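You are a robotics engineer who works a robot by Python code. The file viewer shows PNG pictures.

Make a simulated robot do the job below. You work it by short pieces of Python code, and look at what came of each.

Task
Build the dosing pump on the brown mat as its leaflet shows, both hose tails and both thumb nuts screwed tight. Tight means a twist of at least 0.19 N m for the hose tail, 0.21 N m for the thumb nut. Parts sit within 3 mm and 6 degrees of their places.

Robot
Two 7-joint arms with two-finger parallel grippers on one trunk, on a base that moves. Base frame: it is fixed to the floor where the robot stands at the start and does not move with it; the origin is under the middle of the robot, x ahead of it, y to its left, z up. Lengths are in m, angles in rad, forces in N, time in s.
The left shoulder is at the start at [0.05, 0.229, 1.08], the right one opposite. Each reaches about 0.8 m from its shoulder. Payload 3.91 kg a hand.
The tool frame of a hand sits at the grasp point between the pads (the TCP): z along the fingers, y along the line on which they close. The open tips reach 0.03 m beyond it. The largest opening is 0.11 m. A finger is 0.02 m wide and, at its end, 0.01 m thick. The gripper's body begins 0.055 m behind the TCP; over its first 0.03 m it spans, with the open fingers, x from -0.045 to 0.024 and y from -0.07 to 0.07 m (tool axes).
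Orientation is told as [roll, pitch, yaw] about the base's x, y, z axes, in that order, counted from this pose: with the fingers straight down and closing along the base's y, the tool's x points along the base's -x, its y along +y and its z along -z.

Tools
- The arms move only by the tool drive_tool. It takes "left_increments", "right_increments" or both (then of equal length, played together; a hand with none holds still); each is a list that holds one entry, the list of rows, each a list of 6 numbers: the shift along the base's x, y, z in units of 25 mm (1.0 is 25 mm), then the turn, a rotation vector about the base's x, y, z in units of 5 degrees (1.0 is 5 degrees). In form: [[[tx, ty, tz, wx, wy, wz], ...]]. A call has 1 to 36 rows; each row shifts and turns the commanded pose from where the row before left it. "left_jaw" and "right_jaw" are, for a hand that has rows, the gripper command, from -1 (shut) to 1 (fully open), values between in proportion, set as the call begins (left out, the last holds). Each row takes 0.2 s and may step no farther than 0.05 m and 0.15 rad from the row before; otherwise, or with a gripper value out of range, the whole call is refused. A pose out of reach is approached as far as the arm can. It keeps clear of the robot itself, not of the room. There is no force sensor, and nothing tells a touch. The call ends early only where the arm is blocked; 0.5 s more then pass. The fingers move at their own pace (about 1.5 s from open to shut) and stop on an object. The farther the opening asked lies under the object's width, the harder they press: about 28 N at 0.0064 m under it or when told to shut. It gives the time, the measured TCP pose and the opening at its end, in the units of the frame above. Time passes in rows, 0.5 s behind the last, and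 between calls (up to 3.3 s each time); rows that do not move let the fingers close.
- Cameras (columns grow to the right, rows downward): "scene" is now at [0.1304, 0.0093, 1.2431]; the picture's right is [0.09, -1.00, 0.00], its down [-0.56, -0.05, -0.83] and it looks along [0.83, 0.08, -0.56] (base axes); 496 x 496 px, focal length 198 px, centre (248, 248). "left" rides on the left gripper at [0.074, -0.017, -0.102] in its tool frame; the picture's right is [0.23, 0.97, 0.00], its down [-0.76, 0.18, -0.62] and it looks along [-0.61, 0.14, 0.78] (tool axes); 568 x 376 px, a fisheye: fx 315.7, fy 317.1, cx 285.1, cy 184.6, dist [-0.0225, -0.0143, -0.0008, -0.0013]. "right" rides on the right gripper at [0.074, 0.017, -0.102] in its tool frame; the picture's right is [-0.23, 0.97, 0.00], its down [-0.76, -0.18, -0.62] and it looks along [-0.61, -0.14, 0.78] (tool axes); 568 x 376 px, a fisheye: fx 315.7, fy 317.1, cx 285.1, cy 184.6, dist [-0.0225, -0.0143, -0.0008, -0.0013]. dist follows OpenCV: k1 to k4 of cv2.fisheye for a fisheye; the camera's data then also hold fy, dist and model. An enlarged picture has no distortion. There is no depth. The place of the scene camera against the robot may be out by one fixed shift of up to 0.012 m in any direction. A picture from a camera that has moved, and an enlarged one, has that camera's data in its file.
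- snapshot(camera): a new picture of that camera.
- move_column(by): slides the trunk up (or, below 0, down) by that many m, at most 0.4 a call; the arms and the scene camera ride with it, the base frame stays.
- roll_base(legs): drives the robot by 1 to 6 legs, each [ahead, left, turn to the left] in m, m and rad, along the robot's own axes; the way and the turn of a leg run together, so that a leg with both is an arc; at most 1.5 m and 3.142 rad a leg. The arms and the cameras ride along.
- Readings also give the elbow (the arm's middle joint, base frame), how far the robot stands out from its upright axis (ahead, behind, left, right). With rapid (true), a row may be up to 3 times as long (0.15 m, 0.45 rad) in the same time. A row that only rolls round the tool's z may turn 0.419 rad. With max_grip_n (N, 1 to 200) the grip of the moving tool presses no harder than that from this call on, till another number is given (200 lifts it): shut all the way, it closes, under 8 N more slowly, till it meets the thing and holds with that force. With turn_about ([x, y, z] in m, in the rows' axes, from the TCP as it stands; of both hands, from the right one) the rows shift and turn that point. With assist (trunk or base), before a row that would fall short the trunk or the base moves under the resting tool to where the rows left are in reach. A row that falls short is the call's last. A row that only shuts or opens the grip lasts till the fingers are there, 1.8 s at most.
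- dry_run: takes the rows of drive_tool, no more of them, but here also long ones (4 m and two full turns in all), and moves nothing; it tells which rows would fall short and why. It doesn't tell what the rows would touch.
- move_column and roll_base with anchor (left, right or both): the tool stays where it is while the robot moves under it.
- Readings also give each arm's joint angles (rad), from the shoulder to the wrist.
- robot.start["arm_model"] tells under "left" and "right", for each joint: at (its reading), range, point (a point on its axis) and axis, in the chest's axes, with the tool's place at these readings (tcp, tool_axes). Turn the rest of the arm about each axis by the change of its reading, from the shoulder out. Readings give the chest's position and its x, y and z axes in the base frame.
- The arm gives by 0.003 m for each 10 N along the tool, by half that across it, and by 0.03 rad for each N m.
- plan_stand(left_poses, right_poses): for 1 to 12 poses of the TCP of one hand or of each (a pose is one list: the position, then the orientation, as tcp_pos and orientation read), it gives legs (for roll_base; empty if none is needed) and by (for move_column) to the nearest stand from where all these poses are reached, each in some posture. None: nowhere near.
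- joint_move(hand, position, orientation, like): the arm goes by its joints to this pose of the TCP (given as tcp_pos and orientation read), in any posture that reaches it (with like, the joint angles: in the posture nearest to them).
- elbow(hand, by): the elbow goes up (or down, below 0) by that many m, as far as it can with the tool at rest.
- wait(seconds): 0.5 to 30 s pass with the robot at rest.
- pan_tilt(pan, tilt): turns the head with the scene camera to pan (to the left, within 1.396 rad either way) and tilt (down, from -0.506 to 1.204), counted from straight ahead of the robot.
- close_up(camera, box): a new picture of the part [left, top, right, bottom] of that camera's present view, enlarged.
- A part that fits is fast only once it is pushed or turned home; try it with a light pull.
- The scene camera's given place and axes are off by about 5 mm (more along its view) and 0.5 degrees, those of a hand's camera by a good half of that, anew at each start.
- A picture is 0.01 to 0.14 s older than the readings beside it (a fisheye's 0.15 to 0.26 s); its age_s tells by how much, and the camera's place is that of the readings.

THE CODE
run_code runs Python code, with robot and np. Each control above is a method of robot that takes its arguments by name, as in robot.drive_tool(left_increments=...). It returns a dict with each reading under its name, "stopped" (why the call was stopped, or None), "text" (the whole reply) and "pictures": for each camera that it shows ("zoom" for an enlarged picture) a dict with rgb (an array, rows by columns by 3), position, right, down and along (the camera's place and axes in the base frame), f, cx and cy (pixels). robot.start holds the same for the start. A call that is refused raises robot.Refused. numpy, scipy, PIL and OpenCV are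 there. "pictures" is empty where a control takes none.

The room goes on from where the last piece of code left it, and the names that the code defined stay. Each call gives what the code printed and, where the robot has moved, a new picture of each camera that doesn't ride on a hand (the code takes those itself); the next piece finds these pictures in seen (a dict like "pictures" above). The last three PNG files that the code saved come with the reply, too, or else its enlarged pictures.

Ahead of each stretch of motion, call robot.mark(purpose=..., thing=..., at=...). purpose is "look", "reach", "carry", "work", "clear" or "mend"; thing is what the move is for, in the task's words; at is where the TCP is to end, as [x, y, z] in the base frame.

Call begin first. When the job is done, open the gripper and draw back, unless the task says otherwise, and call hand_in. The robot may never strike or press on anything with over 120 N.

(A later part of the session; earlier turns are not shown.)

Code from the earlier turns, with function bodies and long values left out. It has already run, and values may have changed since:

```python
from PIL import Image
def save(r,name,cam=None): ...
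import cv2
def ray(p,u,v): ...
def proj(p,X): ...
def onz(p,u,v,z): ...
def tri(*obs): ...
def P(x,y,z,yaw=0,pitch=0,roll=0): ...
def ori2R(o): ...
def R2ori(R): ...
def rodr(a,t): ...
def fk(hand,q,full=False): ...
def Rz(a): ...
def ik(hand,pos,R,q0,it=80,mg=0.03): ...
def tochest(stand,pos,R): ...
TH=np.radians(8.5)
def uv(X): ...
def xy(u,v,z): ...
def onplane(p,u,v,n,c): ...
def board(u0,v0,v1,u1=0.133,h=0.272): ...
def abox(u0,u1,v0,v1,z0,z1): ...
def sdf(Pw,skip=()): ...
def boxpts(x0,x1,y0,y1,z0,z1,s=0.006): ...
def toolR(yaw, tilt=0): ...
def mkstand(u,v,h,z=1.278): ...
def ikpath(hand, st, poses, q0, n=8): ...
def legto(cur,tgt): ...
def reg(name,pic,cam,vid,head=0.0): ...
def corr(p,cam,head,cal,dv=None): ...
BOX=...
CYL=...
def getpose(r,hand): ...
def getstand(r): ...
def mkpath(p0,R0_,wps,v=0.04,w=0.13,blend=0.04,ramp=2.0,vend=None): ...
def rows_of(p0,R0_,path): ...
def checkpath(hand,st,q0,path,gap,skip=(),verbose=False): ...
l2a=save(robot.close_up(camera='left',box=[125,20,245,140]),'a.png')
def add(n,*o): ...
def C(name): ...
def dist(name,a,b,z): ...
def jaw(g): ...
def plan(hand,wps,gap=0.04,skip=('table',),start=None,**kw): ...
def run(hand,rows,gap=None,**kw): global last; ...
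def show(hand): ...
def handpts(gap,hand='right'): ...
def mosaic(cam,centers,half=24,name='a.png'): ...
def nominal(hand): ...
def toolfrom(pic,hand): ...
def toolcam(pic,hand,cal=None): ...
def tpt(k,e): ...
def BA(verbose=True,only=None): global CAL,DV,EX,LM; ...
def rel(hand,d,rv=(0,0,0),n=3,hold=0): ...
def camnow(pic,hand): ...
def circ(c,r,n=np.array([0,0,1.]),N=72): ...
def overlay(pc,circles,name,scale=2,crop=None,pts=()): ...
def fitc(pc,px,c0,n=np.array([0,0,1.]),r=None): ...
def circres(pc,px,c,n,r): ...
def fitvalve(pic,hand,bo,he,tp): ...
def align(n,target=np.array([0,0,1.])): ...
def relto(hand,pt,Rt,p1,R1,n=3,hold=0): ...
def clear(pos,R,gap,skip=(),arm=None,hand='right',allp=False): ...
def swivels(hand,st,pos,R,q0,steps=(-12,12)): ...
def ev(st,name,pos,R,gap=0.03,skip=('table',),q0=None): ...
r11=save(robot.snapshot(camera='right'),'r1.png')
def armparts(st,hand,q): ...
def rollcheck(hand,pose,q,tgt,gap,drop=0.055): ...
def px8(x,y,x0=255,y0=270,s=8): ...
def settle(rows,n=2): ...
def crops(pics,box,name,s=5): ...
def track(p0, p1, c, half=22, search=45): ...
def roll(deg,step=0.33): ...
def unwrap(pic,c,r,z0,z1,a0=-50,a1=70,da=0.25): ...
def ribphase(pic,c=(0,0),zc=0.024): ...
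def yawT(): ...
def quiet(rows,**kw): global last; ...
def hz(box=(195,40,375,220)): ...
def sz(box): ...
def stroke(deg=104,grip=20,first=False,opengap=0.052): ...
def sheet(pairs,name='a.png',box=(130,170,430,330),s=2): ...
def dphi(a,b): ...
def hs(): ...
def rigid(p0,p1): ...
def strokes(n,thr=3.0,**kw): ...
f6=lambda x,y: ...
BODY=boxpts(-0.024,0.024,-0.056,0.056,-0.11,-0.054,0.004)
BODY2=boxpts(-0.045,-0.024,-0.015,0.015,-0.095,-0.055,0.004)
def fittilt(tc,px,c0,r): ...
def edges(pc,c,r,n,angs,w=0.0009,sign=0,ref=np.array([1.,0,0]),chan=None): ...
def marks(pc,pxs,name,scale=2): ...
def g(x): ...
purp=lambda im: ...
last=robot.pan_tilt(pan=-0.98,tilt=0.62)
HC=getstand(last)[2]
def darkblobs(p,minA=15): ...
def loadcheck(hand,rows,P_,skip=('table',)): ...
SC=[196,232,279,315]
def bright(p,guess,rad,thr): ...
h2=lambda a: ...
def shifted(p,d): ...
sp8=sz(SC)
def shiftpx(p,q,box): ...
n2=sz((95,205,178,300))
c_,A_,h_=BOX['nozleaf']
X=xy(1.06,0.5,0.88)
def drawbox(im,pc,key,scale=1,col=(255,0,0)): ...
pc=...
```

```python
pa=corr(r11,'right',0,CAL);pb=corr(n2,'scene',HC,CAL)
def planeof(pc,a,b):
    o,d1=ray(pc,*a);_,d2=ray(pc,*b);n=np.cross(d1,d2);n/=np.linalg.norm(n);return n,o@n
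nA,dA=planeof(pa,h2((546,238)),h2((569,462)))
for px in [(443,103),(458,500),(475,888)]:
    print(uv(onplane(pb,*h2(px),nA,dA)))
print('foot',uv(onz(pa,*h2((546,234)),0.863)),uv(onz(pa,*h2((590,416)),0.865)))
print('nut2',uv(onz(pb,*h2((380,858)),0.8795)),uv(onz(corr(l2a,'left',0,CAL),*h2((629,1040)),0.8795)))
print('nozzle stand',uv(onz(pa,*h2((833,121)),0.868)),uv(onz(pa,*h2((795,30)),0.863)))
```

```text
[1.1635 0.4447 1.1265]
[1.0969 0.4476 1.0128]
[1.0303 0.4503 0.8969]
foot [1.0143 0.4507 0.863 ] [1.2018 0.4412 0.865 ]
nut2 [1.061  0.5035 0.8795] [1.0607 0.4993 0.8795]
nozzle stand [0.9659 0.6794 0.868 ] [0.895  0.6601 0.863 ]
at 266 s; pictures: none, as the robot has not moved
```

```python
e1=np.array([1.1635-1.0125,0.4447-0.451,1.1265-0.865]);Ls=np.linalg.norm(e1);e1/=Ls
e2=np.array([0.05,1.0,0]);e2-=e1*(e2@e1);e2/=np.linalg.norm(e2);e3=np.cross(e2,e1)
c_=np.array([1.0125,0.451,0.865])+e1*Ls/2-e2*0.216
BOX['nozleaf']=(c_,np.array([e1,e2,e3]),np.array([Ls/2,0.216,0.003]));print(c_,e3)
BOX['nozleafbase']=(np.array([1.108,0.234,0.863]),np.eye(3),np.array([0.095,0.2165,0.002]))
BOX['plate']=(np.array([0.931,0.0795,1.0155]),np.eye(3),np.array([0.024,0.062,0.006]))
CYL['nozstand']=(0.97,0.72,0.861,1.05,0.05)
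def ev2(hand,st,name,poses,gap,q0,skip=('table',)):
    o=ikpath(hand,st,poses,q0,n=12);q,e=o[-1];ap=armparts(st,hand,q);pos,R=poses[-1]
    print('  ',hand,name,'err %.3f'%max(a[1] for a in o),q.round(2),'el',uv(ap['elbowj'][0][2]).round(2),clear(pos,R,gap,skip,ap,hand)[:3]);return q
qL=np.array(last['left_joint angles']);qR=np.array(last['right_joint angles'])
for st_ in [(0.43,0.14,-10),(0.43,0.14,-20),(0.43,0.18,-15),(0.43,0.18,-25),(0.43,0.12,-30)]:
    st=mkstand(*st_,z=1.283);print(st_)
    q=ev2('right',st,'nut1',[(xy(0.691,-0.221,1.0),toolR(-130)),(xy(0.691,-0.221,0.897),toolR(-130))],0.05,qR)
    q=ev2('right',st,'rodR',[(xy(0.8,-0.1,1.1),toolR(-110)),(xy(0.931,0.033,1.057),toolR(-90))],0.04,q)
    for yw in(75,):
        q=ev2('left',st,'nut2 %d'%yw,[(xy(1.03,0.5,1.2),toolR(yw*0.7)),(xy(1.06,0.5,1.05),toolR(yw)),(xy(1.06,0.5,0.897),toolR(yw))],0.044,qL)
    q=ev2('left',st,'rodL',[(xy(1.0,0.45,1.1),toolR(80)),(xy(0.931,0.125,1.057),toolR(90))],0.04,q)
```

```text
[1.0777 0.2321 0.9965] [ 0.8647 -0.0432 -0.5004]
(0.43, 0.14, -10)
   right nut1 err 0.000 [ 1.26  1.24 -1.94  2.08 -2.03  1.07 -0.06] el [ 0.5  -0.4   1.24] [(0.1569, 'fing', 'channel'), (0.1583, 'body', 'channel'), (0.1767, 'cam', 'channel')]
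   right rodR err 0.000 [ 1.56  0.21 -1.67  1.31 -1.56  1.47 -0.65] el [ 0.73 -0.19  1.28] [(0.0045, 'fing', 'plate'), (0.0147, 'fing', 'rodRt'), (0.0209, 'fing', 'rodR')]
   left nut2 75 err 0.000 [ 1.24  0.71 -1.67  0.62 -1.46  1.18 -1.76] el [0.78 0.5  1.2 ] [(0.0053, 'fore', 'pumpleaf'), (0.0081, 'fing', 'flange'), (0.0091, 'elbowj', 'pumpleaf')]
   left rodL err 0.000 [ 1.56  0.39 -1.67  1.5  -1.57  1.47 -0.29] el [0.83 0.4  1.28] [(0.0045, 'fing', 'plate'), (0.0147, 'fing', 'rodLt'), (0.0209, 'fing', 'rodL')]
(0.43, 0.14, -20)
   right nut1 err 0.000 [ 1.28  0.99 -1.89  1.95 -1.96  1.13 -0.14] el [ 0.48 -0.39  1.22] [(0.1569, 'fing', 'channel'), (0.1583, 'body', 'channel'), (0.1767, 'cam', 'channel')]
   right rodR err 0.000 [ 1.54 -0.07 -1.65  1.05 -1.56  1.49 -0.8 ] el [ 0.7  -0.16  1.27] [(0.0045, 'fing', 'plate'), (0.0147, 'fing', 'rodRt'), (0.0209, 'fing', 'rodR')]
   left nut2 75 err 0.000 [ 1.24  1.06 -1.78  0.91 -1.39  1.08 -1.65] el [0.79 0.53 1.22] [(0.0081, 'fing', 'flange'), (0.0098, 'cam', 'nozleaf'), (0.0168, 'body', 'nozleaf')]
   left rodL err 0.000 [ 1.58  0.66 -1.7   1.7  -1.58  1.45 -0.19] el [0.86 0.41 1.28] [(0.0045, 'fing', 'plate'), (0.0147, 'fing', 'rodLt'), (0.0209, 'fing', 'rodL')]
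(0.43, 0.18, -15)
   right nut1 err 0.000 [ 1.28  1.18 -1.91  1.95 -1.94  1.07 -0.25] el [ 0.47 -0.36  1.24] [(0.1569, 'fing', 'channel'), (0.1583, 'body', 'channel'), (0.1767, 'cam', 'channel')]
   right rodR err 0.000 [ 1.56  0.17 -1.67  1.23 -1.55  1.47 -0.77] el [ 0.71 -0.17  1.28] [(0.0045, 'fing', 'plate'), (0.0147, 'fing', 'rodRt'), (0.0209, 'fing', 'rodR')]
   left nut2 75 err 0.000 [ 1.25  0.87 -1.73  0.88 -1.47  1.13 -1.57] el [0.79 0.55 1.21] [(0.0081, 'fing', 'flange'), (0.0098, 'cam', 'nozleaf'), (0.0129, 'elbowj', 'pumpleaf')]
   left rodL err 0.000 [ 1.57  0.4  -1.68  1.49 -1.56  1.46 -0.22] el [0.85 0.41 1.28] [(0.0045, 'fing', 'plate'), (0.0147, 'fing', 'rodLt'), (0.0209, 'fing', 'rodL')]
(0.43, 0.18, -25)
   right nut1 err 0.000 [ 1.29  0.93 -1.86  1.82 -1.88  1.12 -0.32] el [ 0.45 -0.34  1.22] [(0.1569, 'fing', 'channel'), (0.1583, 'body', 'channel'), (0.1767, 'cam', 'channel')]
   right rodR err 0.000 [ 1.54 -0.11 -1.66  0.96 -1.55  1.49 -0.93] el [ 0.68 -0.13  1.27] [(0.0045, 'fing', 'plate'), (0.0147, 'fing', 'rodRt'), (0.0209, 'fing', 'rodR')]
   left nut2 75 err 0.000 [ 1.28  1.17 -1.86  1.09 -1.4   1.03 -1.51] el [0.81 0.56 1.24] [(0.0081, 'fing', 'flange'), (0.0098, 'cam', 'nozleaf'), (0.0168, 'body', 'nozleaf')]
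   left rodL err 0.000 [ 1.6   0.67 -1.72  1.69 -1.57  1.44 -0.11] el [0.88 0.42 1.29] [(0.0045, 'fing', 'plate'), (0.0147, 'fing', 'rodLt'), (0.0209, 'fing', 'rodL')]
(0.43, 0.12, -30)
   right nut1 err 0.000 [ 1.29  0.71 -1.86  1.83 -1.93  1.18 -0.17] el [ 0.47 -0.38  1.21] [(0.1569, 'fing', 'channel'), (0.1583, 'body', 'channel'), (0.1767, 'cam', 'channel')]
   right rodR err 0.017 [ 1.43 -0.34 -1.45  0.8  -1.79  1.57 -0.93] el [ 0.66 -0.14  1.24] [(0.0045, 'fing', 'plate'), (0.0147, 'fing', 'rodRt'), (0.0209, 'fing', 'rodR')]
   left nut2 75 err 0.000 [ 1.33  1.34 -2.03  1.02 -1.21  0.96 -1.72] el [0.81 0.51 1.25] [(0.0081, 'fing', 'flange'), (0.0098, 'cam', 'nozleaf'), (0.0168, 'body', 'nozleaf')]
   left rodL err 0.000 [ 1.65  0.99 -1.79  1.91 -1.58  1.42 -0.13] el [0.87 0.42 1.29] [(0.0045, 'fing', 'plate'), (0.0147, 'fing', 'rodLt'), (0.0209, 'fing', 'rodL')]
at 266 s; pictures: none, as the robot has not moved
```

```python
stD=mkstand(0.44,0.175,-23,z=1.283)
p0,Rr=getpose(last,'right')
robot.mark(purpose='clear',thing='blue plate',at=[float(x) for x in p0+[0,0,0.075]])
rows=[[0,0,0.0015/0.025,0,0,0],[0,0,0.0015/0.025,0,0,0],[0,0,0.001/0.025,0,0,0]]+rel('right',[0,0,0.074],n=4,hold=1)
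run('right',rows,gap=0.06)
sp9=sz(SC);Image.fromarray(sp9['rgb']).resize((992,992),Image.LANCZOS).save('s.png')
print('plate L',shiftpx(sp8,sp9,(186,690,250,760)),'plate R',shiftpx(sp8,sp9,(700,690,760,760)),'tail',shiftpx(sp8,sp9,(860,770,950,850)))
leg=rollcheck('right',getpose(last,'right'),np.array(last['right_joint angles']),stD,0.06,drop=0.031);print(leg)
```

```text
t 268.1 stopped None uvz [0.9292 0.0797 1.1171] rpy(table) [  0.1   0.1 -90.5] gap 0.0597 q [1.656, 1.557, -1.574, 2.149, -1.525, 1.639, -0.01] elbow [ 0.9056 -0.2186  1.2874] chestz 1.284
plate L (array([0.06, 0.02]), 0.99) plate R (array([0.73, 0.02]), 0.975) tail (array([0.52, 0.12]), 0.934)
[0.4204 0.0301] [0.9292 0.0797 1.1171] [(0.0341, 'fing', 'pistonP'), (0.0631, 'fing', 'rodLt')] load 0.026 left [0.51 0.59 1.26]
[0.4116 0.0478] [0.9215 0.0106 1.1171] [(0.0535, 'fing', 'rodRt'), (0.0635, 'fing', 'pistonP')] load 0.052 left [0.6  0.59 1.26]
[0.4059 0.0667] [ 0.9022 -0.0562  1.1171] [(0.0892, 'fing', 'plate'), (0.0968, 'fing', 'rodRt')] load 0.098 left [0.68 0.57 1.26]
[0.4036 0.0863] [ 0.8719 -0.1188  1.1171] [(0.1413, 'fing', 'plate'), (0.1547, 'fing', 'barbOUT')] load 0.155 left [0.76 0.53 1.26]
[0.4046 0.106 ] [ 0.8314 -0.1753  1.1171] [(0.1991, 'fing', 'plate'), (0.2011, 'fing', 'barbOUT')] load 0.209 left [0.83 0.49 1.26]
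[0.4089 0.1253] [ 0.782  -0.2242  1.1171] [(0.225, 'fing', 'table'), (0.2539, 'fing', 'barbOUT')] load 0.225 left [0.89 0.43 1.26]
[0.4164 0.1436] [ 0.725  -0.264   1.1171] [(0.225, 'fing', 'table'), (0.2877, 'fing', 'channel')] load 0.225 left [0.94 0.36 1.26]
[0.4268 0.1603] [ 0.6621 -0.2936  1.1171] [(0.225, 'fing', 'table'), (0.309, 'fing', 'channel')] load 0.225 left [0.98 0.29 1.26]
[0.44  0.175] [ 0.595  -0.3122  1.1171] [(0.2263, 'fing', 'table'), (0.3102, 'body', 'table')] load 0.229 left [1.01 0.2  1.26]
[0.06349841286282575, 0.14482535676942687, -1.35990841430973]
at 268 s; pictures: scene, s.png
```

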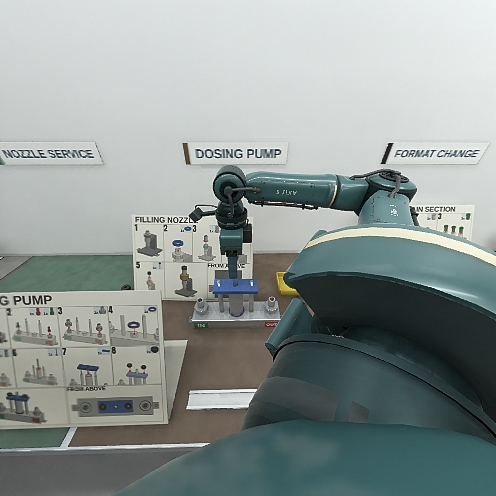

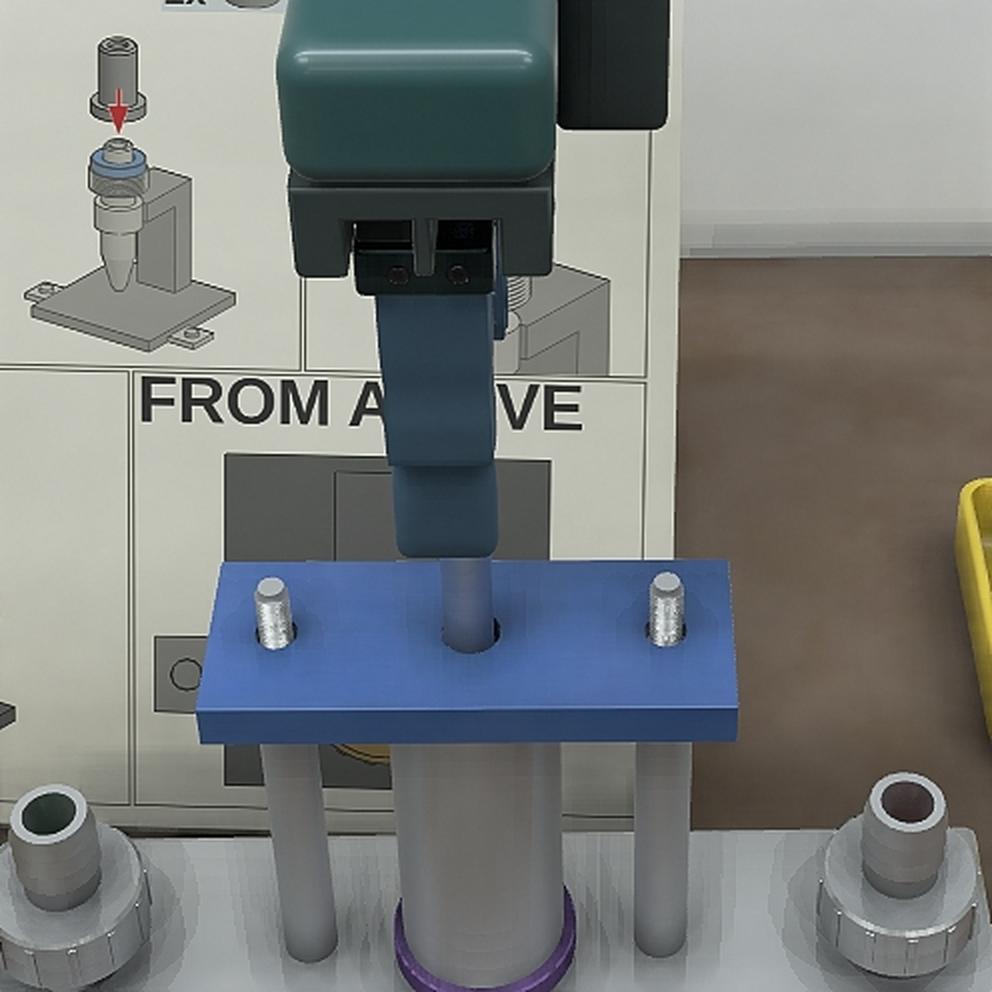

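```python
robot.mark(purpose='reach',thing='thumb nut',at=[float(x) for x in xy(0.691,-0.221,0.897)])
last=robot.roll_base(legs=[leg]);show('right');show('left');print(last['stopped'])
st=getstand(last);print(uv(np.array([st[0],st[1],0])),np.degrees(st[2]-TH))
last=robot.pan_tilt(pan=0.28,tilt=0.65);HD=getstand(last)[2]
sc=robot.snapshot(camera='scene')['pictures']['scene'];pc=corr(sc,'scene',HD,CAL);print(uv(pc['position']))
for n_,X in [('pump',xy(0.931,0.079,1.02)),('nut2',xy(1.06,0.5,0.88)),('nut1',xy(0.691,-0.221,0.88))]: print(n_,proj(pc,X))
h=robot.snapshot(camera='right')['pictures']['right'];l=robot.snapshot(camera='left')['pictures']['left']
Image.fromarray(sc['rgb']).resize((992,992),Image.LANCZOS).save('s.png')
Image.fromarray(h['rgb']).resize((1136,752),Image.LANCZOS).save('h.png')
Image.fromarray(l['rgb']).resize((1136,752),Image.LANCZOS).save('l.png')
```

```text
t 272.2 stopped None uvz [ 0.59   -0.3163  1.1198] rpy(table) [   0.1    0.1 -169. ] gap 0.0597 q [1.658, 1.557, -1.571, 2.147, -1.524, 1.642, -0.012] elbow [ 0.2907 -0.3494  1.2865] chestz 1.2855
t 272.2 stopped None uvz [1.0104 0.197  1.2603] rpy(table) [  0.1   0.  -23.7] gap 0.1102 q [1.885, 0.726, -1.52, 1.395, -1.379, 1.864, -2.438] elbow [0.8662 0.4435 1.3571] chestz 1.2855
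None
[0.4403 0.174  0.    ] -23.635518158239606
[0.5647 0.1498 1.4298]
pump [255.6051 283.8879]
nut2 [128.7541 295.3263]
nut1 [394.1382 386.8703]
at 274 s; pictures: scene, s.png, h.png, l.png
```

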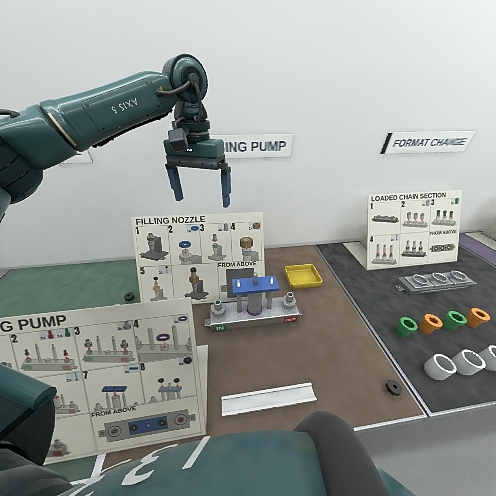

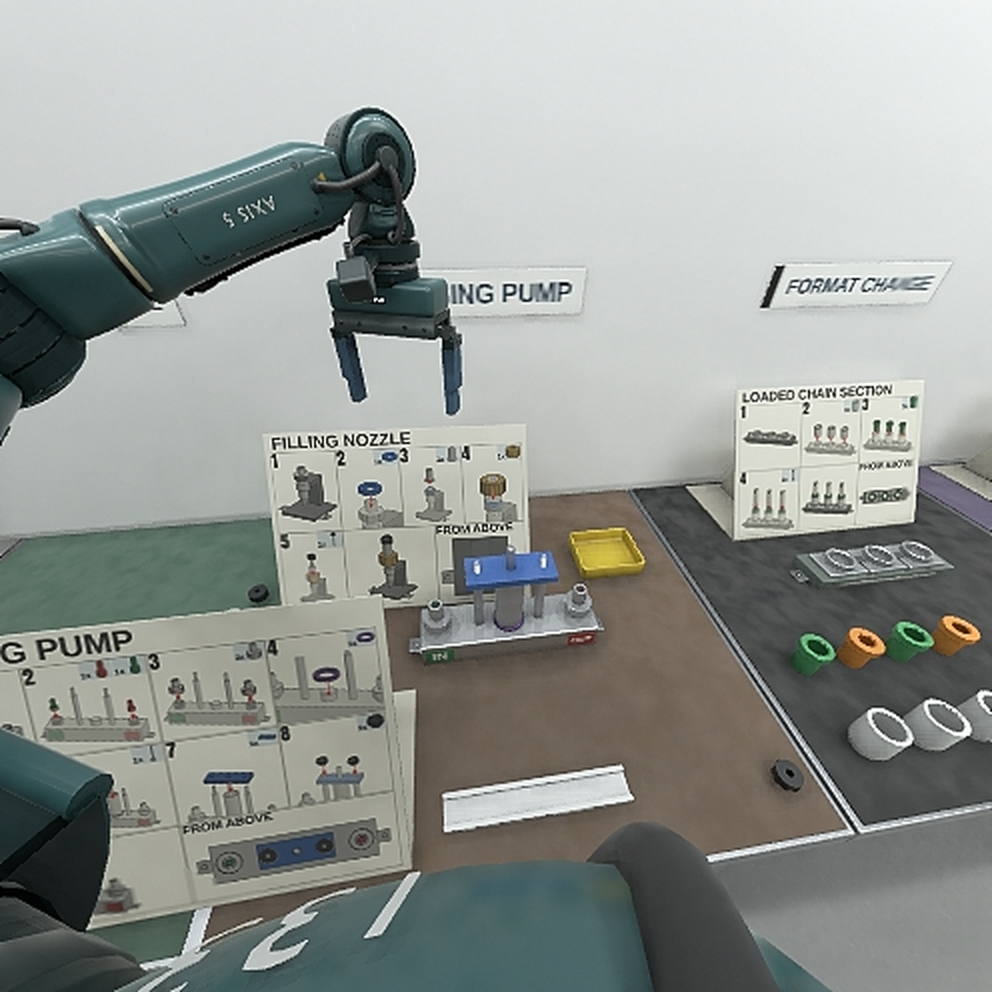

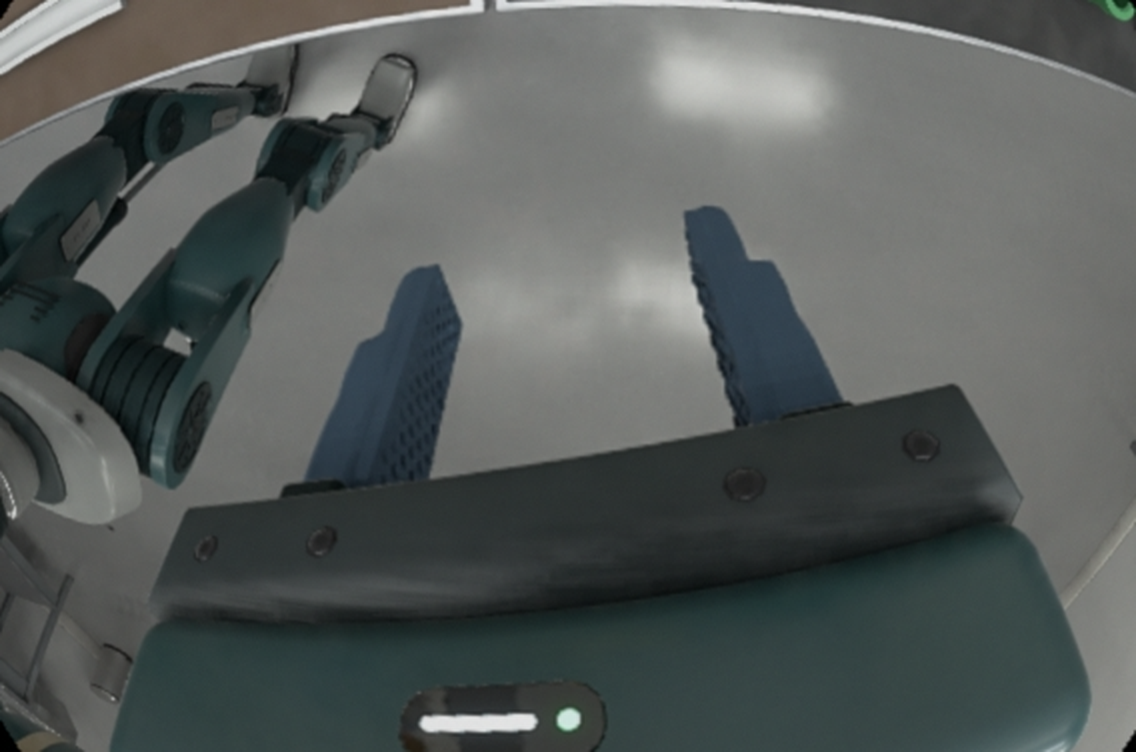

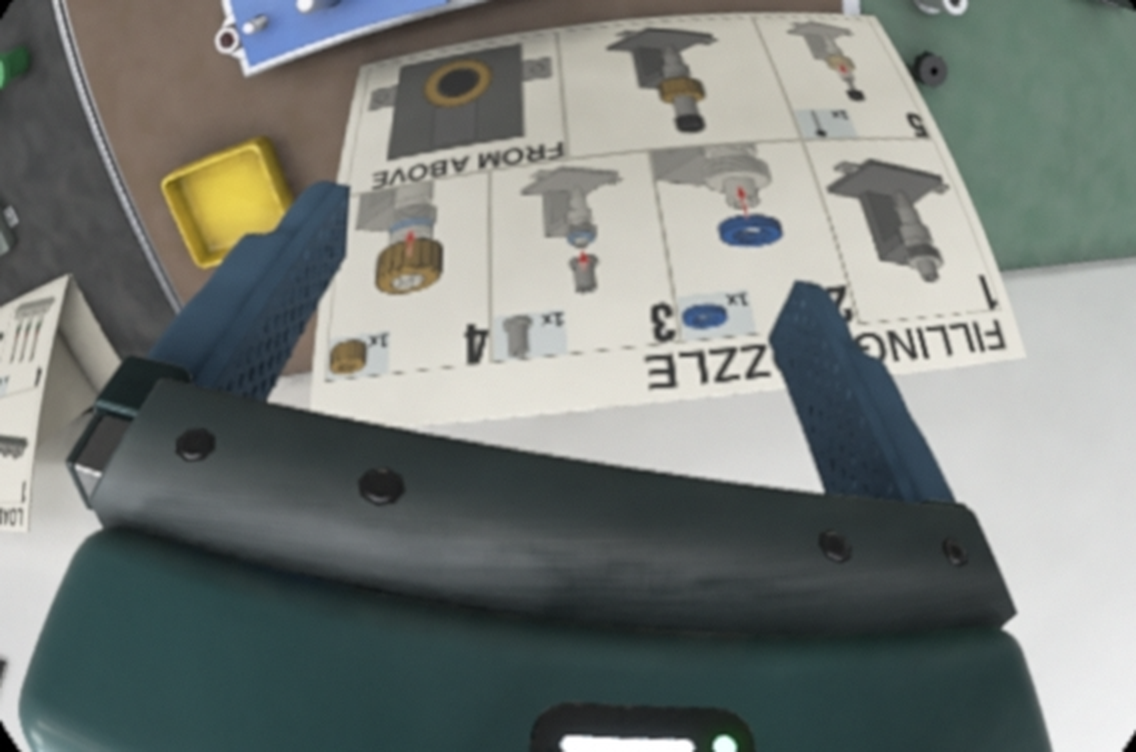

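```python
n1=sz((353,346,436,429));n2=sz((88,255,171,338));SD=[214,243,297,326];sd0=sz(SD)
f2=lambda p,name:Image.fromarray(p['rgb']).resize((p['rgb'].shape[1]*2,p['rgb'].shape[0]*2),Image.LANCZOS).save(name)
def gam(p,g=0.6): q=dict(p);q['rgb']=(255*(p['rgb']/255.)**g).astype(np.uint8);return q
f2(gam(n1),'a.png');f2(gam(n2),'b.png');f2(sd0,'s.png')
```

```text
at 274 s; pictures: a.png, b.png, s.png
```

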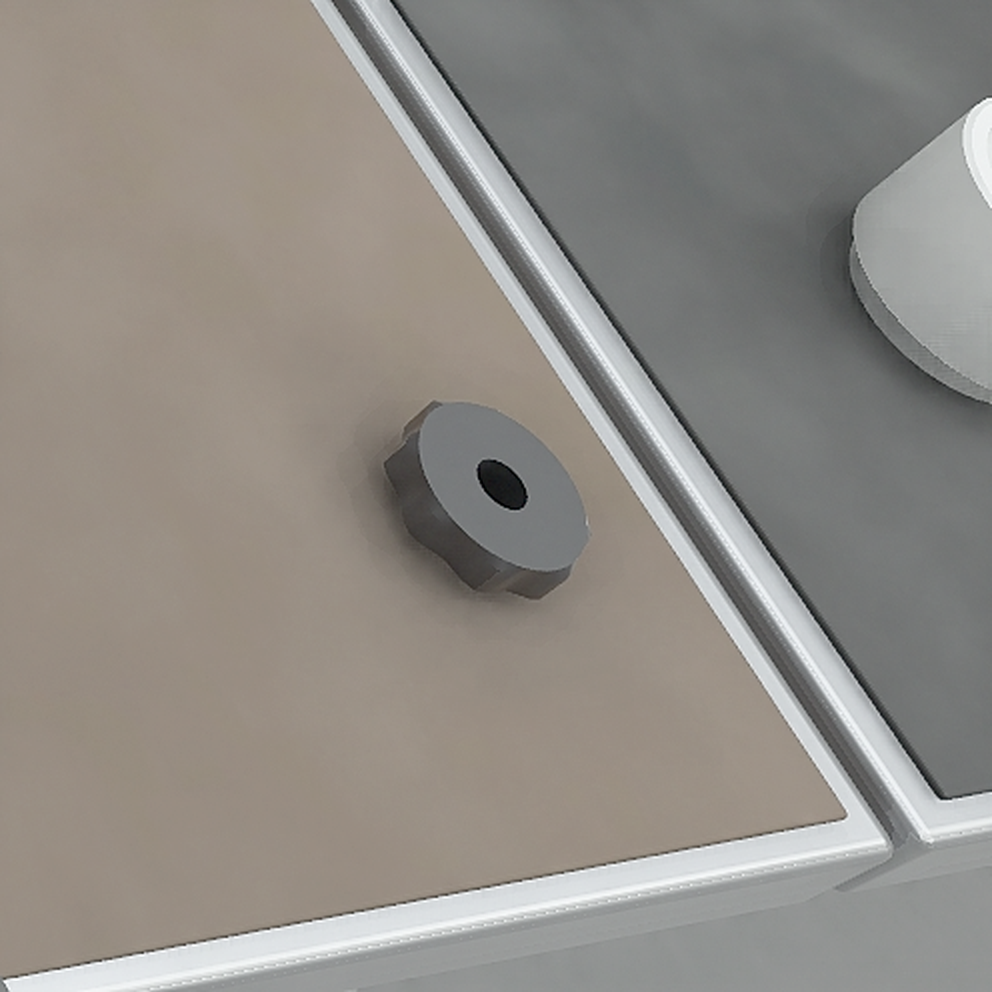

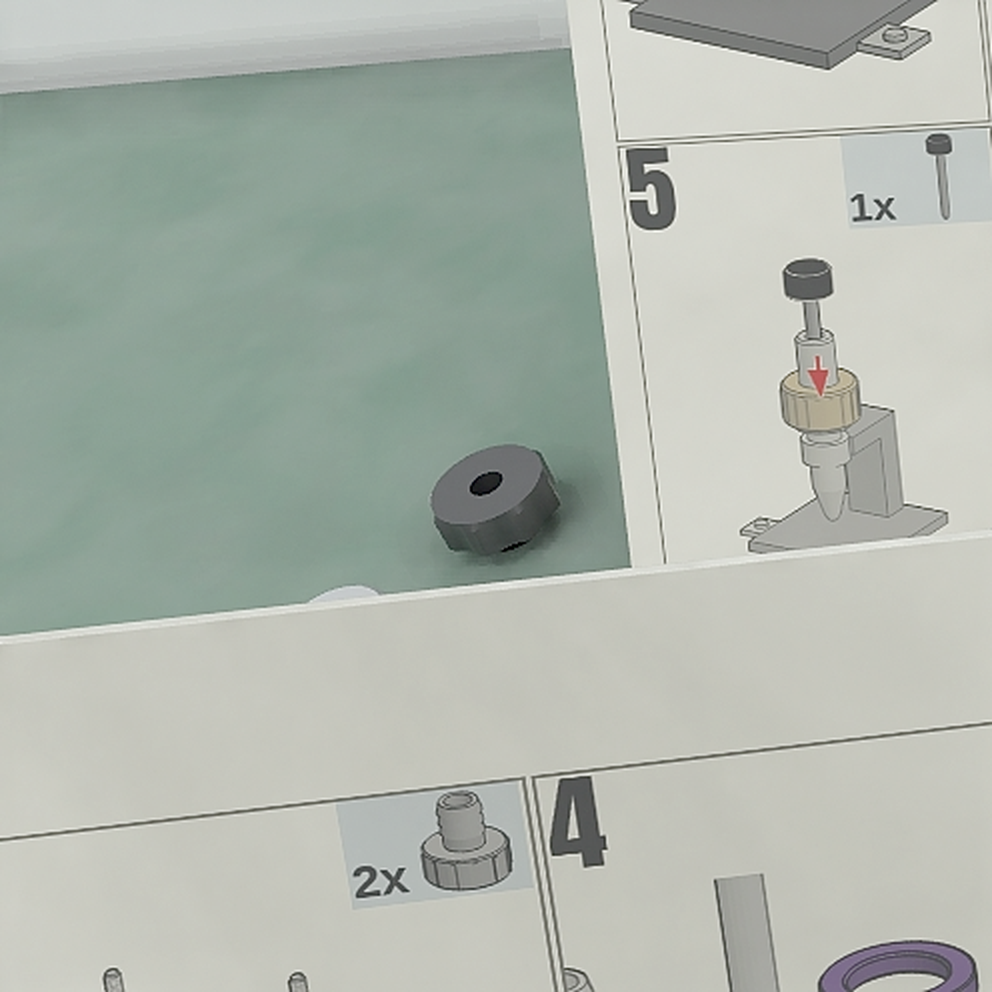

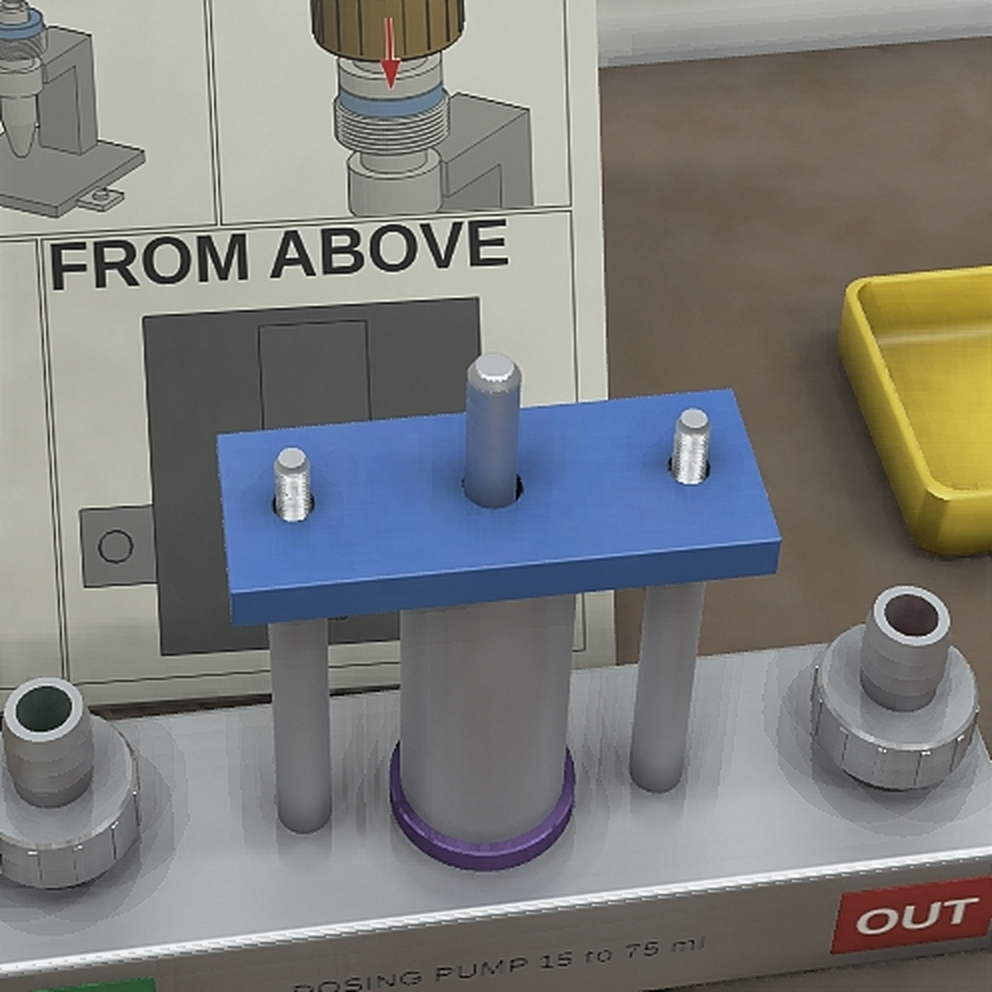

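```python
pc=corr(n1,'scene',HD,CAL);print('nut1',uv(onz(pc,*h2((502,485)),0.8795)))
e=edges(pc,onz(pc,*h2((502,485)),0.8795),0.015,np.array([0,0,1.]),np.arange(0,360,10),w=0.002);print(fitc(pc,e,onz(pc,*h2((502,485)),0.8795))[1:])
pc=corr(n2,'scene',HD,CAL);print('nut2',uv(onz(pc,*h2((486,483)),0.8795)))
pc=corr(sd0,'scene',HD,CAL)
for n_,px,z_ in [('pist',(494,367),1.060),('rL',(291.5,458),1.038),('rR',(693,418),1.038)]: print(n_,uv(onz(pc,*h2(px),z_)))
rowsR=plan('right',[(xy(0.685,-0.23,0.99),toolR(-135),0.035),(xy(0.691,-0.221,0.945),toolR(-130),0.025)],gap=0.05,skip=())
rowsL=plan('left',[(xy(1.03,0.46,1.17),toolR(45),0.045),(xy(1.052,0.502,1.04),toolR(74),0.035)],gap=0.08,skip=())
```

```text
nut1 [ 0.6916 -0.2238  0.8795]
(np.float64(0.01473802956505468), 0.0016600279058787554)
nut2 [1.0604 0.5006 0.8795]
pist [0.9306 0.081  1.06  ]
rL [0.9299 0.1263 1.038 ]
rR [0.9306 0.0346 1.038 ]
rows 10 ik err 0.0001 q [ 1.34  1.04 -1.8   1.97 -1.86  1.23 -0.29] [(0.053, 9, ('fing', 'table')), (0.138, 9, ('body', 'table')), (0.139, 9, ('body2', 'table')), (0.1652, 9, ('fing', 'channel')), (0.178, 9, ('cam', 'table'))]
dry: every row is in reach
rows 16 ik err 0.0001 q [ 1.58  1.36 -1.76  1.37 -1.53  1.39 -1.43] [(0.0237, 13, ('fing', 'nozleaf')), (0.0404, 15, ('body', 'nozleaf')), (0.0778, 15, ('elbowj', 'pumpleaf')), (0.0814, 15, ('collar', 'nozleaf')), (0.0897, 15, ('cam', 'nozleaf'))]
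dry: every row is in reach
at 274 s; pictures: scene
```

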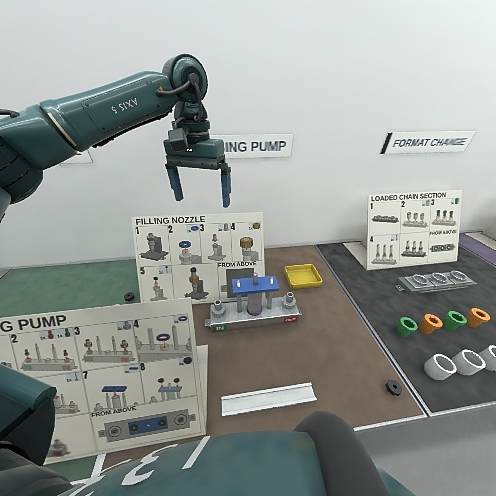

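```python
rowsR=plan('right',[(xy(0.685,-0.231,0.99),toolR(-135),0.022),(xy(0.6914,-0.2225,0.94),toolR(-130),0.016)],gap=0.05,skip=())
rowsL=plan('left',[(xy(1.03,0.47,1.17),toolR(45),0.045),(xy(1.05,0.503,1.04),toolR(72),0.035)],gap=0.06,skip=())
def both(rL,rR,gL=None,gR=None,**kw):
    global last
    n=max(len(rL),len(rR));a=dict(left_increments=[rL+[[0.]*6]*(n-len(rL))],right_increments=[rR+[[0.]*6]*(n-len(rR))],**kw)
    if gL is not None:a['left_jaw']=jaw(gL)
    if gR is not None:a['right_jaw']=jaw(gR)
    last=robot.drive_tool(**a);show('left');show('right');return last
robot.mark(purpose='reach',thing='thumb nuts',at=[float(x) for x in xy(0.6914,-0.2225,0.897)])
both(settle(rowsL,2),rowsR,gL=0.046,gR=0.048)
def lz(box=(195,40,375,220)): return robot.close_up(camera='left',box=list(box))['pictures']['zoom']
hn1=hz((215,40,375,200));f2(gam(hn1,0.7),'h.png')
l=robot.snapshot(camera='left')['pictures']['left'];ln0=l
pc=camnow(l,'left');im=cv2.resize(l['rgb'],None,fx=2,fy=2,interpolation=cv2.INTER_CUBIC);drawbox(im,pc,'nozleaf',2);drawbox(im,pc,'pumpleaf',2,(255,128,0))
a=(proj(pc,xy(1.0605,0.5005,0.8795))+.5)*2-.5;cv2.drawMarker(im,(int(a[0]),int(a[1])),(255,0,0),cv2.MARKER_CROSS,10,1);Image.fromarray(im).save('l.png')
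```

```text
rows 14 ik err 0.0002 q [ 1.33  1.03 -1.81  1.95 -1.86  1.22 -0.3 ] [(0.048, 13, ('fing', 'table')), (0.133, 13, ('body', 'table')), (0.134, 13, ('body2', 'table')), (0.1654, 13, ('fing', 'channel')), (0.173, 13, ('cam', 'table'))]
dry: every row is in reach
rows 16 ik err 0.0001 q [ 1.58  1.37 -1.76  1.38 -1.54  1.39 -1.46] [(0.0323, 14, ('fing', 'nozleaf')), (0.0428, 15, ('body', 'nozleaf')), (0.0786, 15, ('elbowj', 'pumpleaf')), (0.0832, 15, ('collar', 'nozleaf')), (0.094, 15, ('cam', 'nozleaf'))]
dry: every row is in reach
t 278.6 stopped None uvz [1.0522 0.5029 1.0408] rpy(table) [ 0.1  0.  72.1] gap 0.0462 q [1.607, 1.363, -1.791, 1.374, -1.527, 1.395, -1.464] elbow [0.7748 0.6062 1.2838] chestz 1.2867
t 278.6 stopped None uvz [ 0.6913 -0.2217  0.9393] rpy(table) [  -0.1   -0.2 -130. ] gap 0.0479 q [1.306, 1.031, -1.775, 1.951, -1.873, 1.232, -0.297] elbow [ 0.4485 -0.357   1.2366] chestz 1.2867
at 279 s; pictures: scene, h.png, l.png
```

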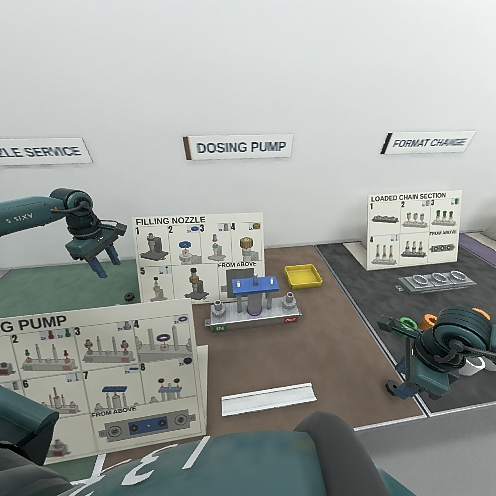

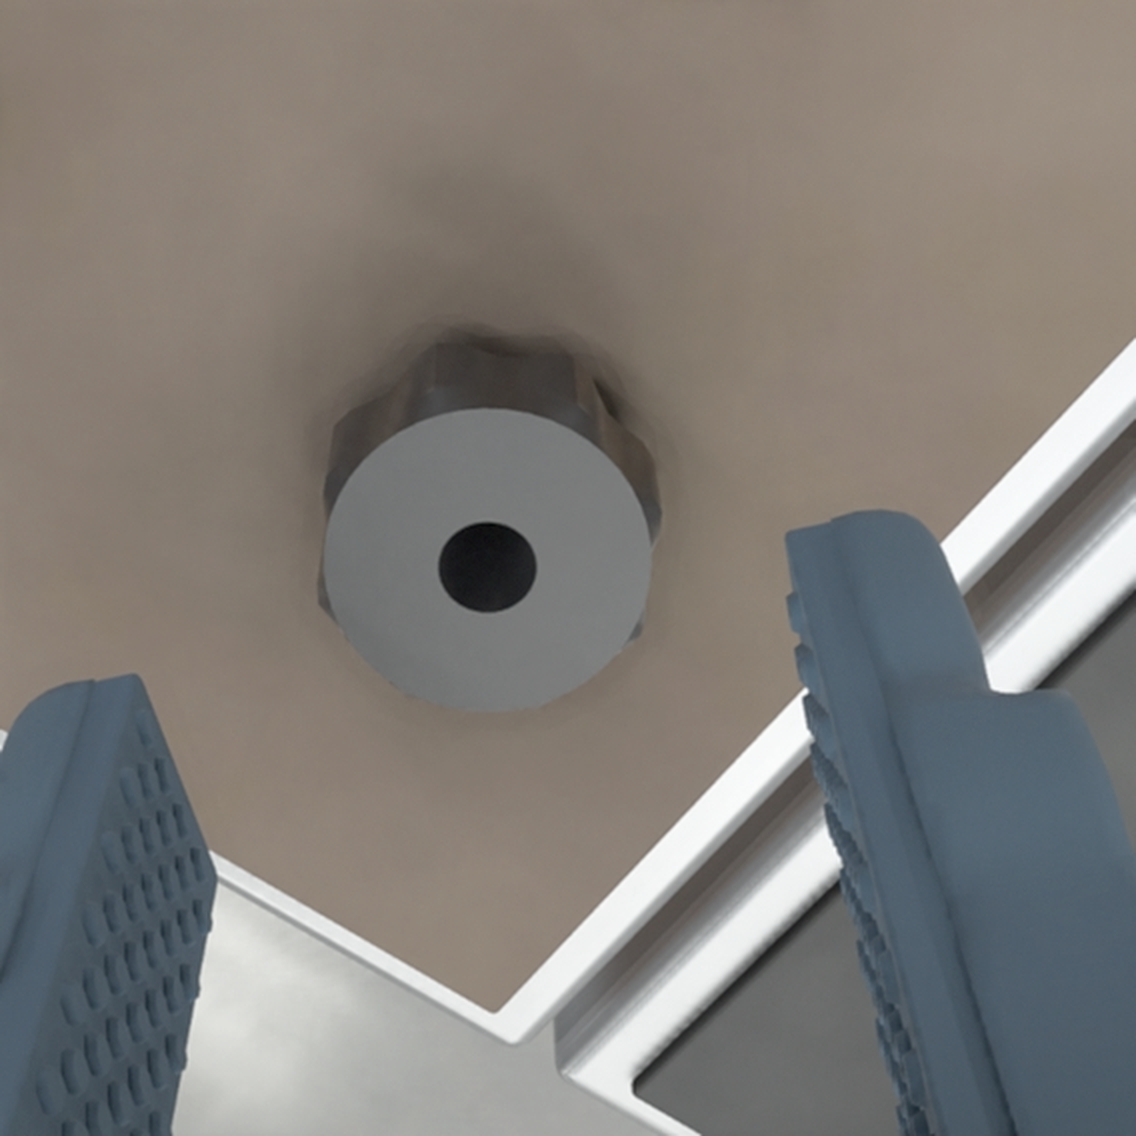

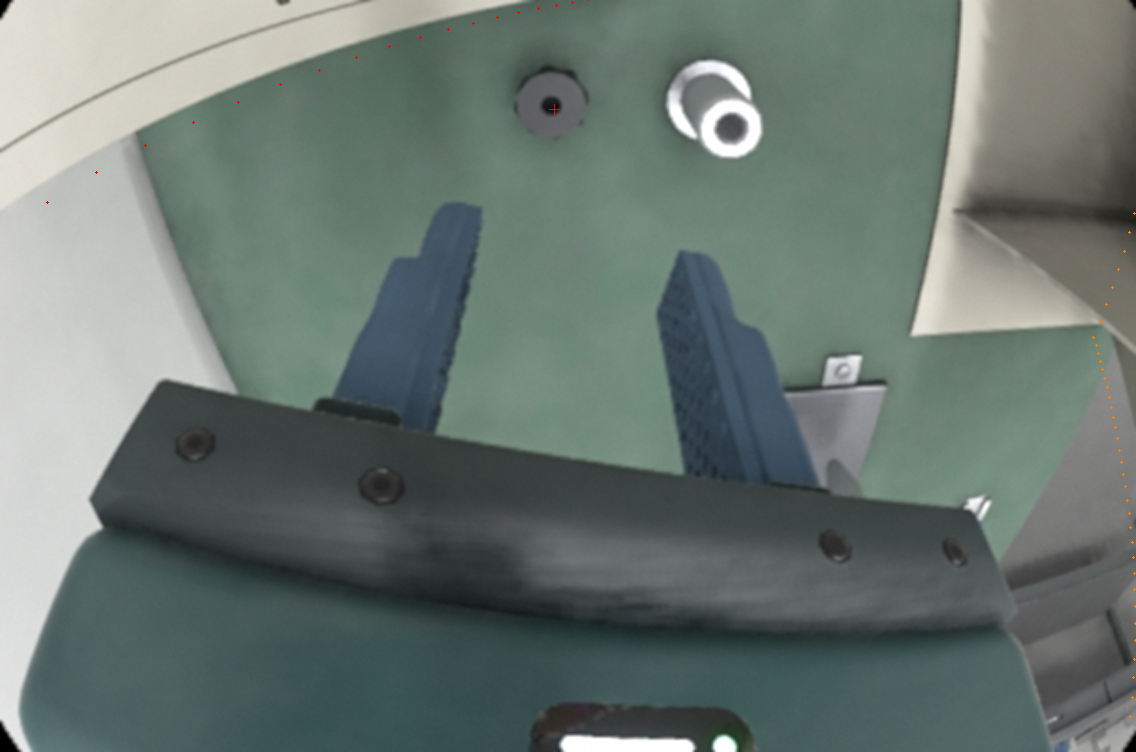

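```python
tc=toolcam(hn1,'right');ez=np.array([0,0,1.])
pt,Rt=toolfrom(hn1,'right');print(uv(pt))
for z_ in (0.058,0.060,0.062):
    c0=onz(tc,*h2((488,567)),z_)
    e=edges(tc,c0,0.0045,ez,np.arange(0,360,15),w=0.001,sign=1);ch=fitc(tc,e,c0)
    e=edges(tc,ch[0],0.015,ez,np.arange(-60,61,6),w=0.001,sign=-1)+edges(tc,ch[0],0.015,ez,np.arange(130,230,6),w=0.001,sign=1);co=fitc(tc,e,ch[0])
    print(z_,ch,co,uv(pt+Rt@ch[0]))
c0=onz(tc,*h2((488,567)),0.060)
# lobe tips (upper ends) and lower ends
for px,z_ in [((318,600),0.0612),((641,634),0.0612),((324,497),0.0612),((661,520),0.0612),((436,388),0.0612),((578,403),0.0612),((436,343),0.072),((570,353),0.072),((335,425),0.072),((650,450),0.072)]:
    X=onz(tc,*h2(px),z_)-c0;print(px,np.hypot(*X[:2]).round(4),np.degrees(np.arctan2(X[1],X[0])).round(1))
```

```text
[ 0.6911 -0.2213  0.9397]
0.058 (array([-0.0002, -0.0001,  0.058 ]), np.float64(0.004291724346417798), 7.064998687124346e-05) (array([-0.0007, -0.0001,  0.058 ]), np.float64(0.014699241258186179), 0.00016875359436488956) [ 0.6908 -0.2217  0.8817]
0.06 (array([-0.0012, -0.0003,  0.06  ]), np.float64(0.00434400899709043), 7.29090204648463e-05) (array([-0.0016, -0.0003,  0.06  ]), np.float64(0.014874634714577907), 0.0001718385686451402) [ 0.69   -0.2223  0.8797]
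0.062 (array([-0.0021, -0.0005,  0.062 ]), np.float64(0.0043964777489048186), 7.506743312850946e-05) (array([-0.0025, -0.0005,  0.062 ]), np.float64(0.015054851818360146), 0.00017131378858908572) [ 0.6892 -0.2229  0.8777]
(318, 600) 0.0158 -90.6
(641, 634) 0.0157 130.4
(324, 497) 0.0155 -53.9
(661, 520) 0.0157 88.9
(436, 388) 0.0163 -2.3
(578, 403) 0.0163 41.1
(436, 343) 0.0163 -3.1
(570, 353) 0.0165 39.4
(335, 425) 0.0161 -46.3
(650, 450) 0.0159 81.7
at 279 s; pictures: none, as the robot has not moved
```

```python
ln1=lz((235,5,395,110));f2(gam(ln1,0.7),'l.png');print(ln1['rgb'].shape)
pc=camnow(ln1,'left')
c0=xy(1.0605,0.4995,0.880)
e=edges(pc,c0,0.0045,ez,np.arange(0,360,15),w=0.003,sign=1);ch=fitc(pc,e,c0);print(uv(ch[0]),ch[1:])
pc0=camnow(ln0,'left')
n_,d_=planeof(pc0,h2((0,208)),h2((520,4)))
for px in [(443,103),(458,500),(475,888)]: print(uv(onplane(pb,*h2(px),n_,d_)))
print('flange',uv(onz(pc0,*h2((730,127)),0.91)),uv(onz(pc0,*h2((709,101)),0.866)))
st=getstand(last)
for yw in (66,69,72,75,78):
    q=ev2('left',st,'nut2 %d'%yw,[(xy(1.0605,0.4995,0.9005),toolR(yw))],0.044,np.array(last['left_joint angles']))
    print([c for c in clear(xy(1.0605,0.4995,0.9005),toolR(yw),0.044,('table',),armparts(st,'left',q),'left',allp=True) if c[2]=='pumpleaf'][:2])
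```

```text
(568, 568, 3)
[1.0615 0.4988 0.88  ] (np.float64(0.004303090523026248), 3.9617324594790754e-05)
[1.1551 0.4395 1.1305]
[1.0911 0.4435 1.0171]
[1.0272 0.4478 0.9003]
flange [0.9924 0.5028 0.91  ] [0.9918 0.5037 0.866 ]
   left nut2 66 err 0.000 [ 1.3   1.17 -1.88  1.12 -1.41  1.02 -1.66] el [0.81 0.57 1.24] [(0.0077, 'body', 'nozleaf'), (0.0085, 'fing', 'flange'), (0.0174, 'collar', 'nozleaf')]
[(0.0366, 'elbowj', 'pumpleaf'), (0.0465, 'fore', 'pumpleaf')]
   left nut2 69 err 0.000 [ 1.3   1.17 -1.88  1.12 -1.41  1.02 -1.61] el [0.81 0.57 1.24] [(0.0083, 'fing', 'flange'), (0.0104, 'body', 'nozleaf'), (0.0172, 'collar', 'nozleaf')]
[(0.0367, 'elbowj', 'pumpleaf'), (0.0465, 'fore', 'pumpleaf')]
   left nut2 72 err 0.000 [ 1.3   1.17 -1.88  1.12 -1.41  1.02 -1.55] el [0.81 0.57 1.24] [(0.0083, 'fing', 'flange'), (0.0133, 'body', 'nozleaf'), (0.015, 'cam', 'nozleaf')]
[(0.0367, 'elbowj', 'pumpleaf'), (0.0466, 'fore', 'pumpleaf')]
   left nut2 75 err 0.000 [ 1.3   1.17 -1.88  1.12 -1.41  1.02 -1.5 ] el [0.81 0.57 1.24] [(0.0087, 'fing', 'flange'), (0.0111, 'cam', 'nozleaf'), (0.0161, 'body', 'nozleaf')]
[(0.0367, 'elbowj', 'pumpleaf'), (0.0466, 'fore', 'pumpleaf')]
   left nut2 78 err 0.000 [ 1.3   1.17 -1.88  1.12 -1.41  1.02 -1.45] el [0.81 0.57 1.24] [(0.0072, 'cam', 'nozleaf'), (0.0093, 'fing', 'flange'), (0.0182, 'collar', 'nozleaf')]
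[(0.0368, 'elbowj', 'pumpleaf'), (0.0466, 'fore', 'pumpleaf')]
at 279 s; pictures: l.png
```

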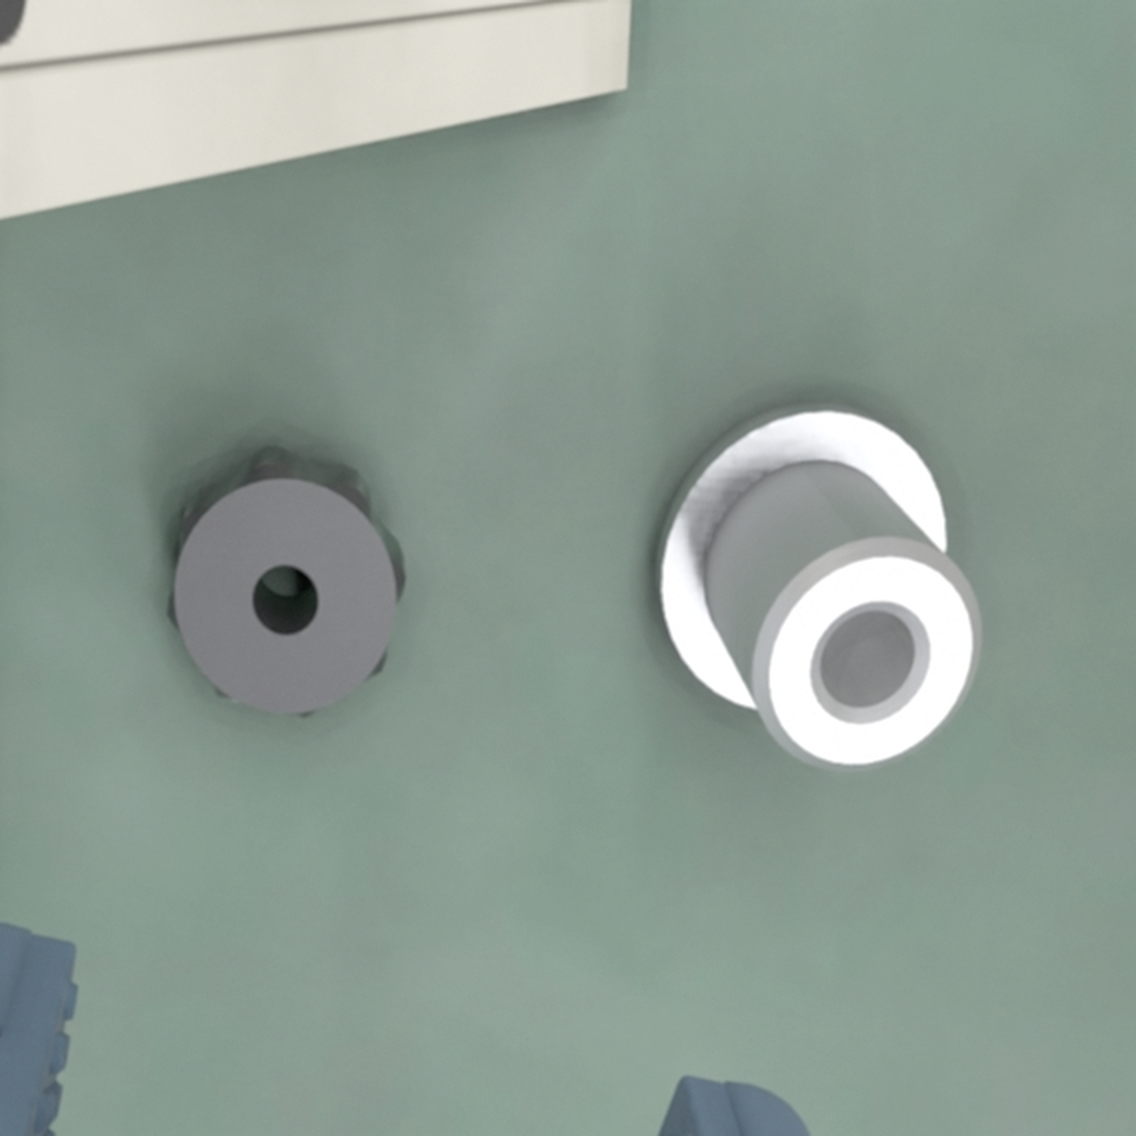

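```python
c0=ch[0]
for px in [(168,607),(221,696),(308,716),(383,671),(404,583),(352,480),(268,463)]:
    X=uv(onz(pc,*h2(px),0.879))-uv(c0);print(px,np.hypot(*X[:2]).round(4),np.degrees(np.arctan2(X[1],X[0])).round(1),(np.degrees(np.arctan2(X[1],X[0]))%45).round(1))
print('leaf corner',uv(onz(pc,*h2((627,89)),0.865)))
# leaflet's plane from the earlier left picture
pl_=camnow(l,'left')
CYL['flange']=(0.992,0.503,0.861,0.868,0.018);CYL['flange2']=(0.992,0.503,0.861,0.912,0.013)
```

```text
(168, 607) 0.0156 -0.6 44.4
(221, 696) 0.0155 49.8 4.8
(308, 716) 0.0155 95.7 5.7
(383, 671) 0.016 139.7 4.7
(404, 583) 0.0158 -178.0 2.0
(352, 480) 0.0167 -126.5 8.5
(268, 463) 0.0162 -88.2 1.8
leaf corner [1.0155 0.4485 0.865 ]
at 279 s; pictures: none, as the robot has not moved
```

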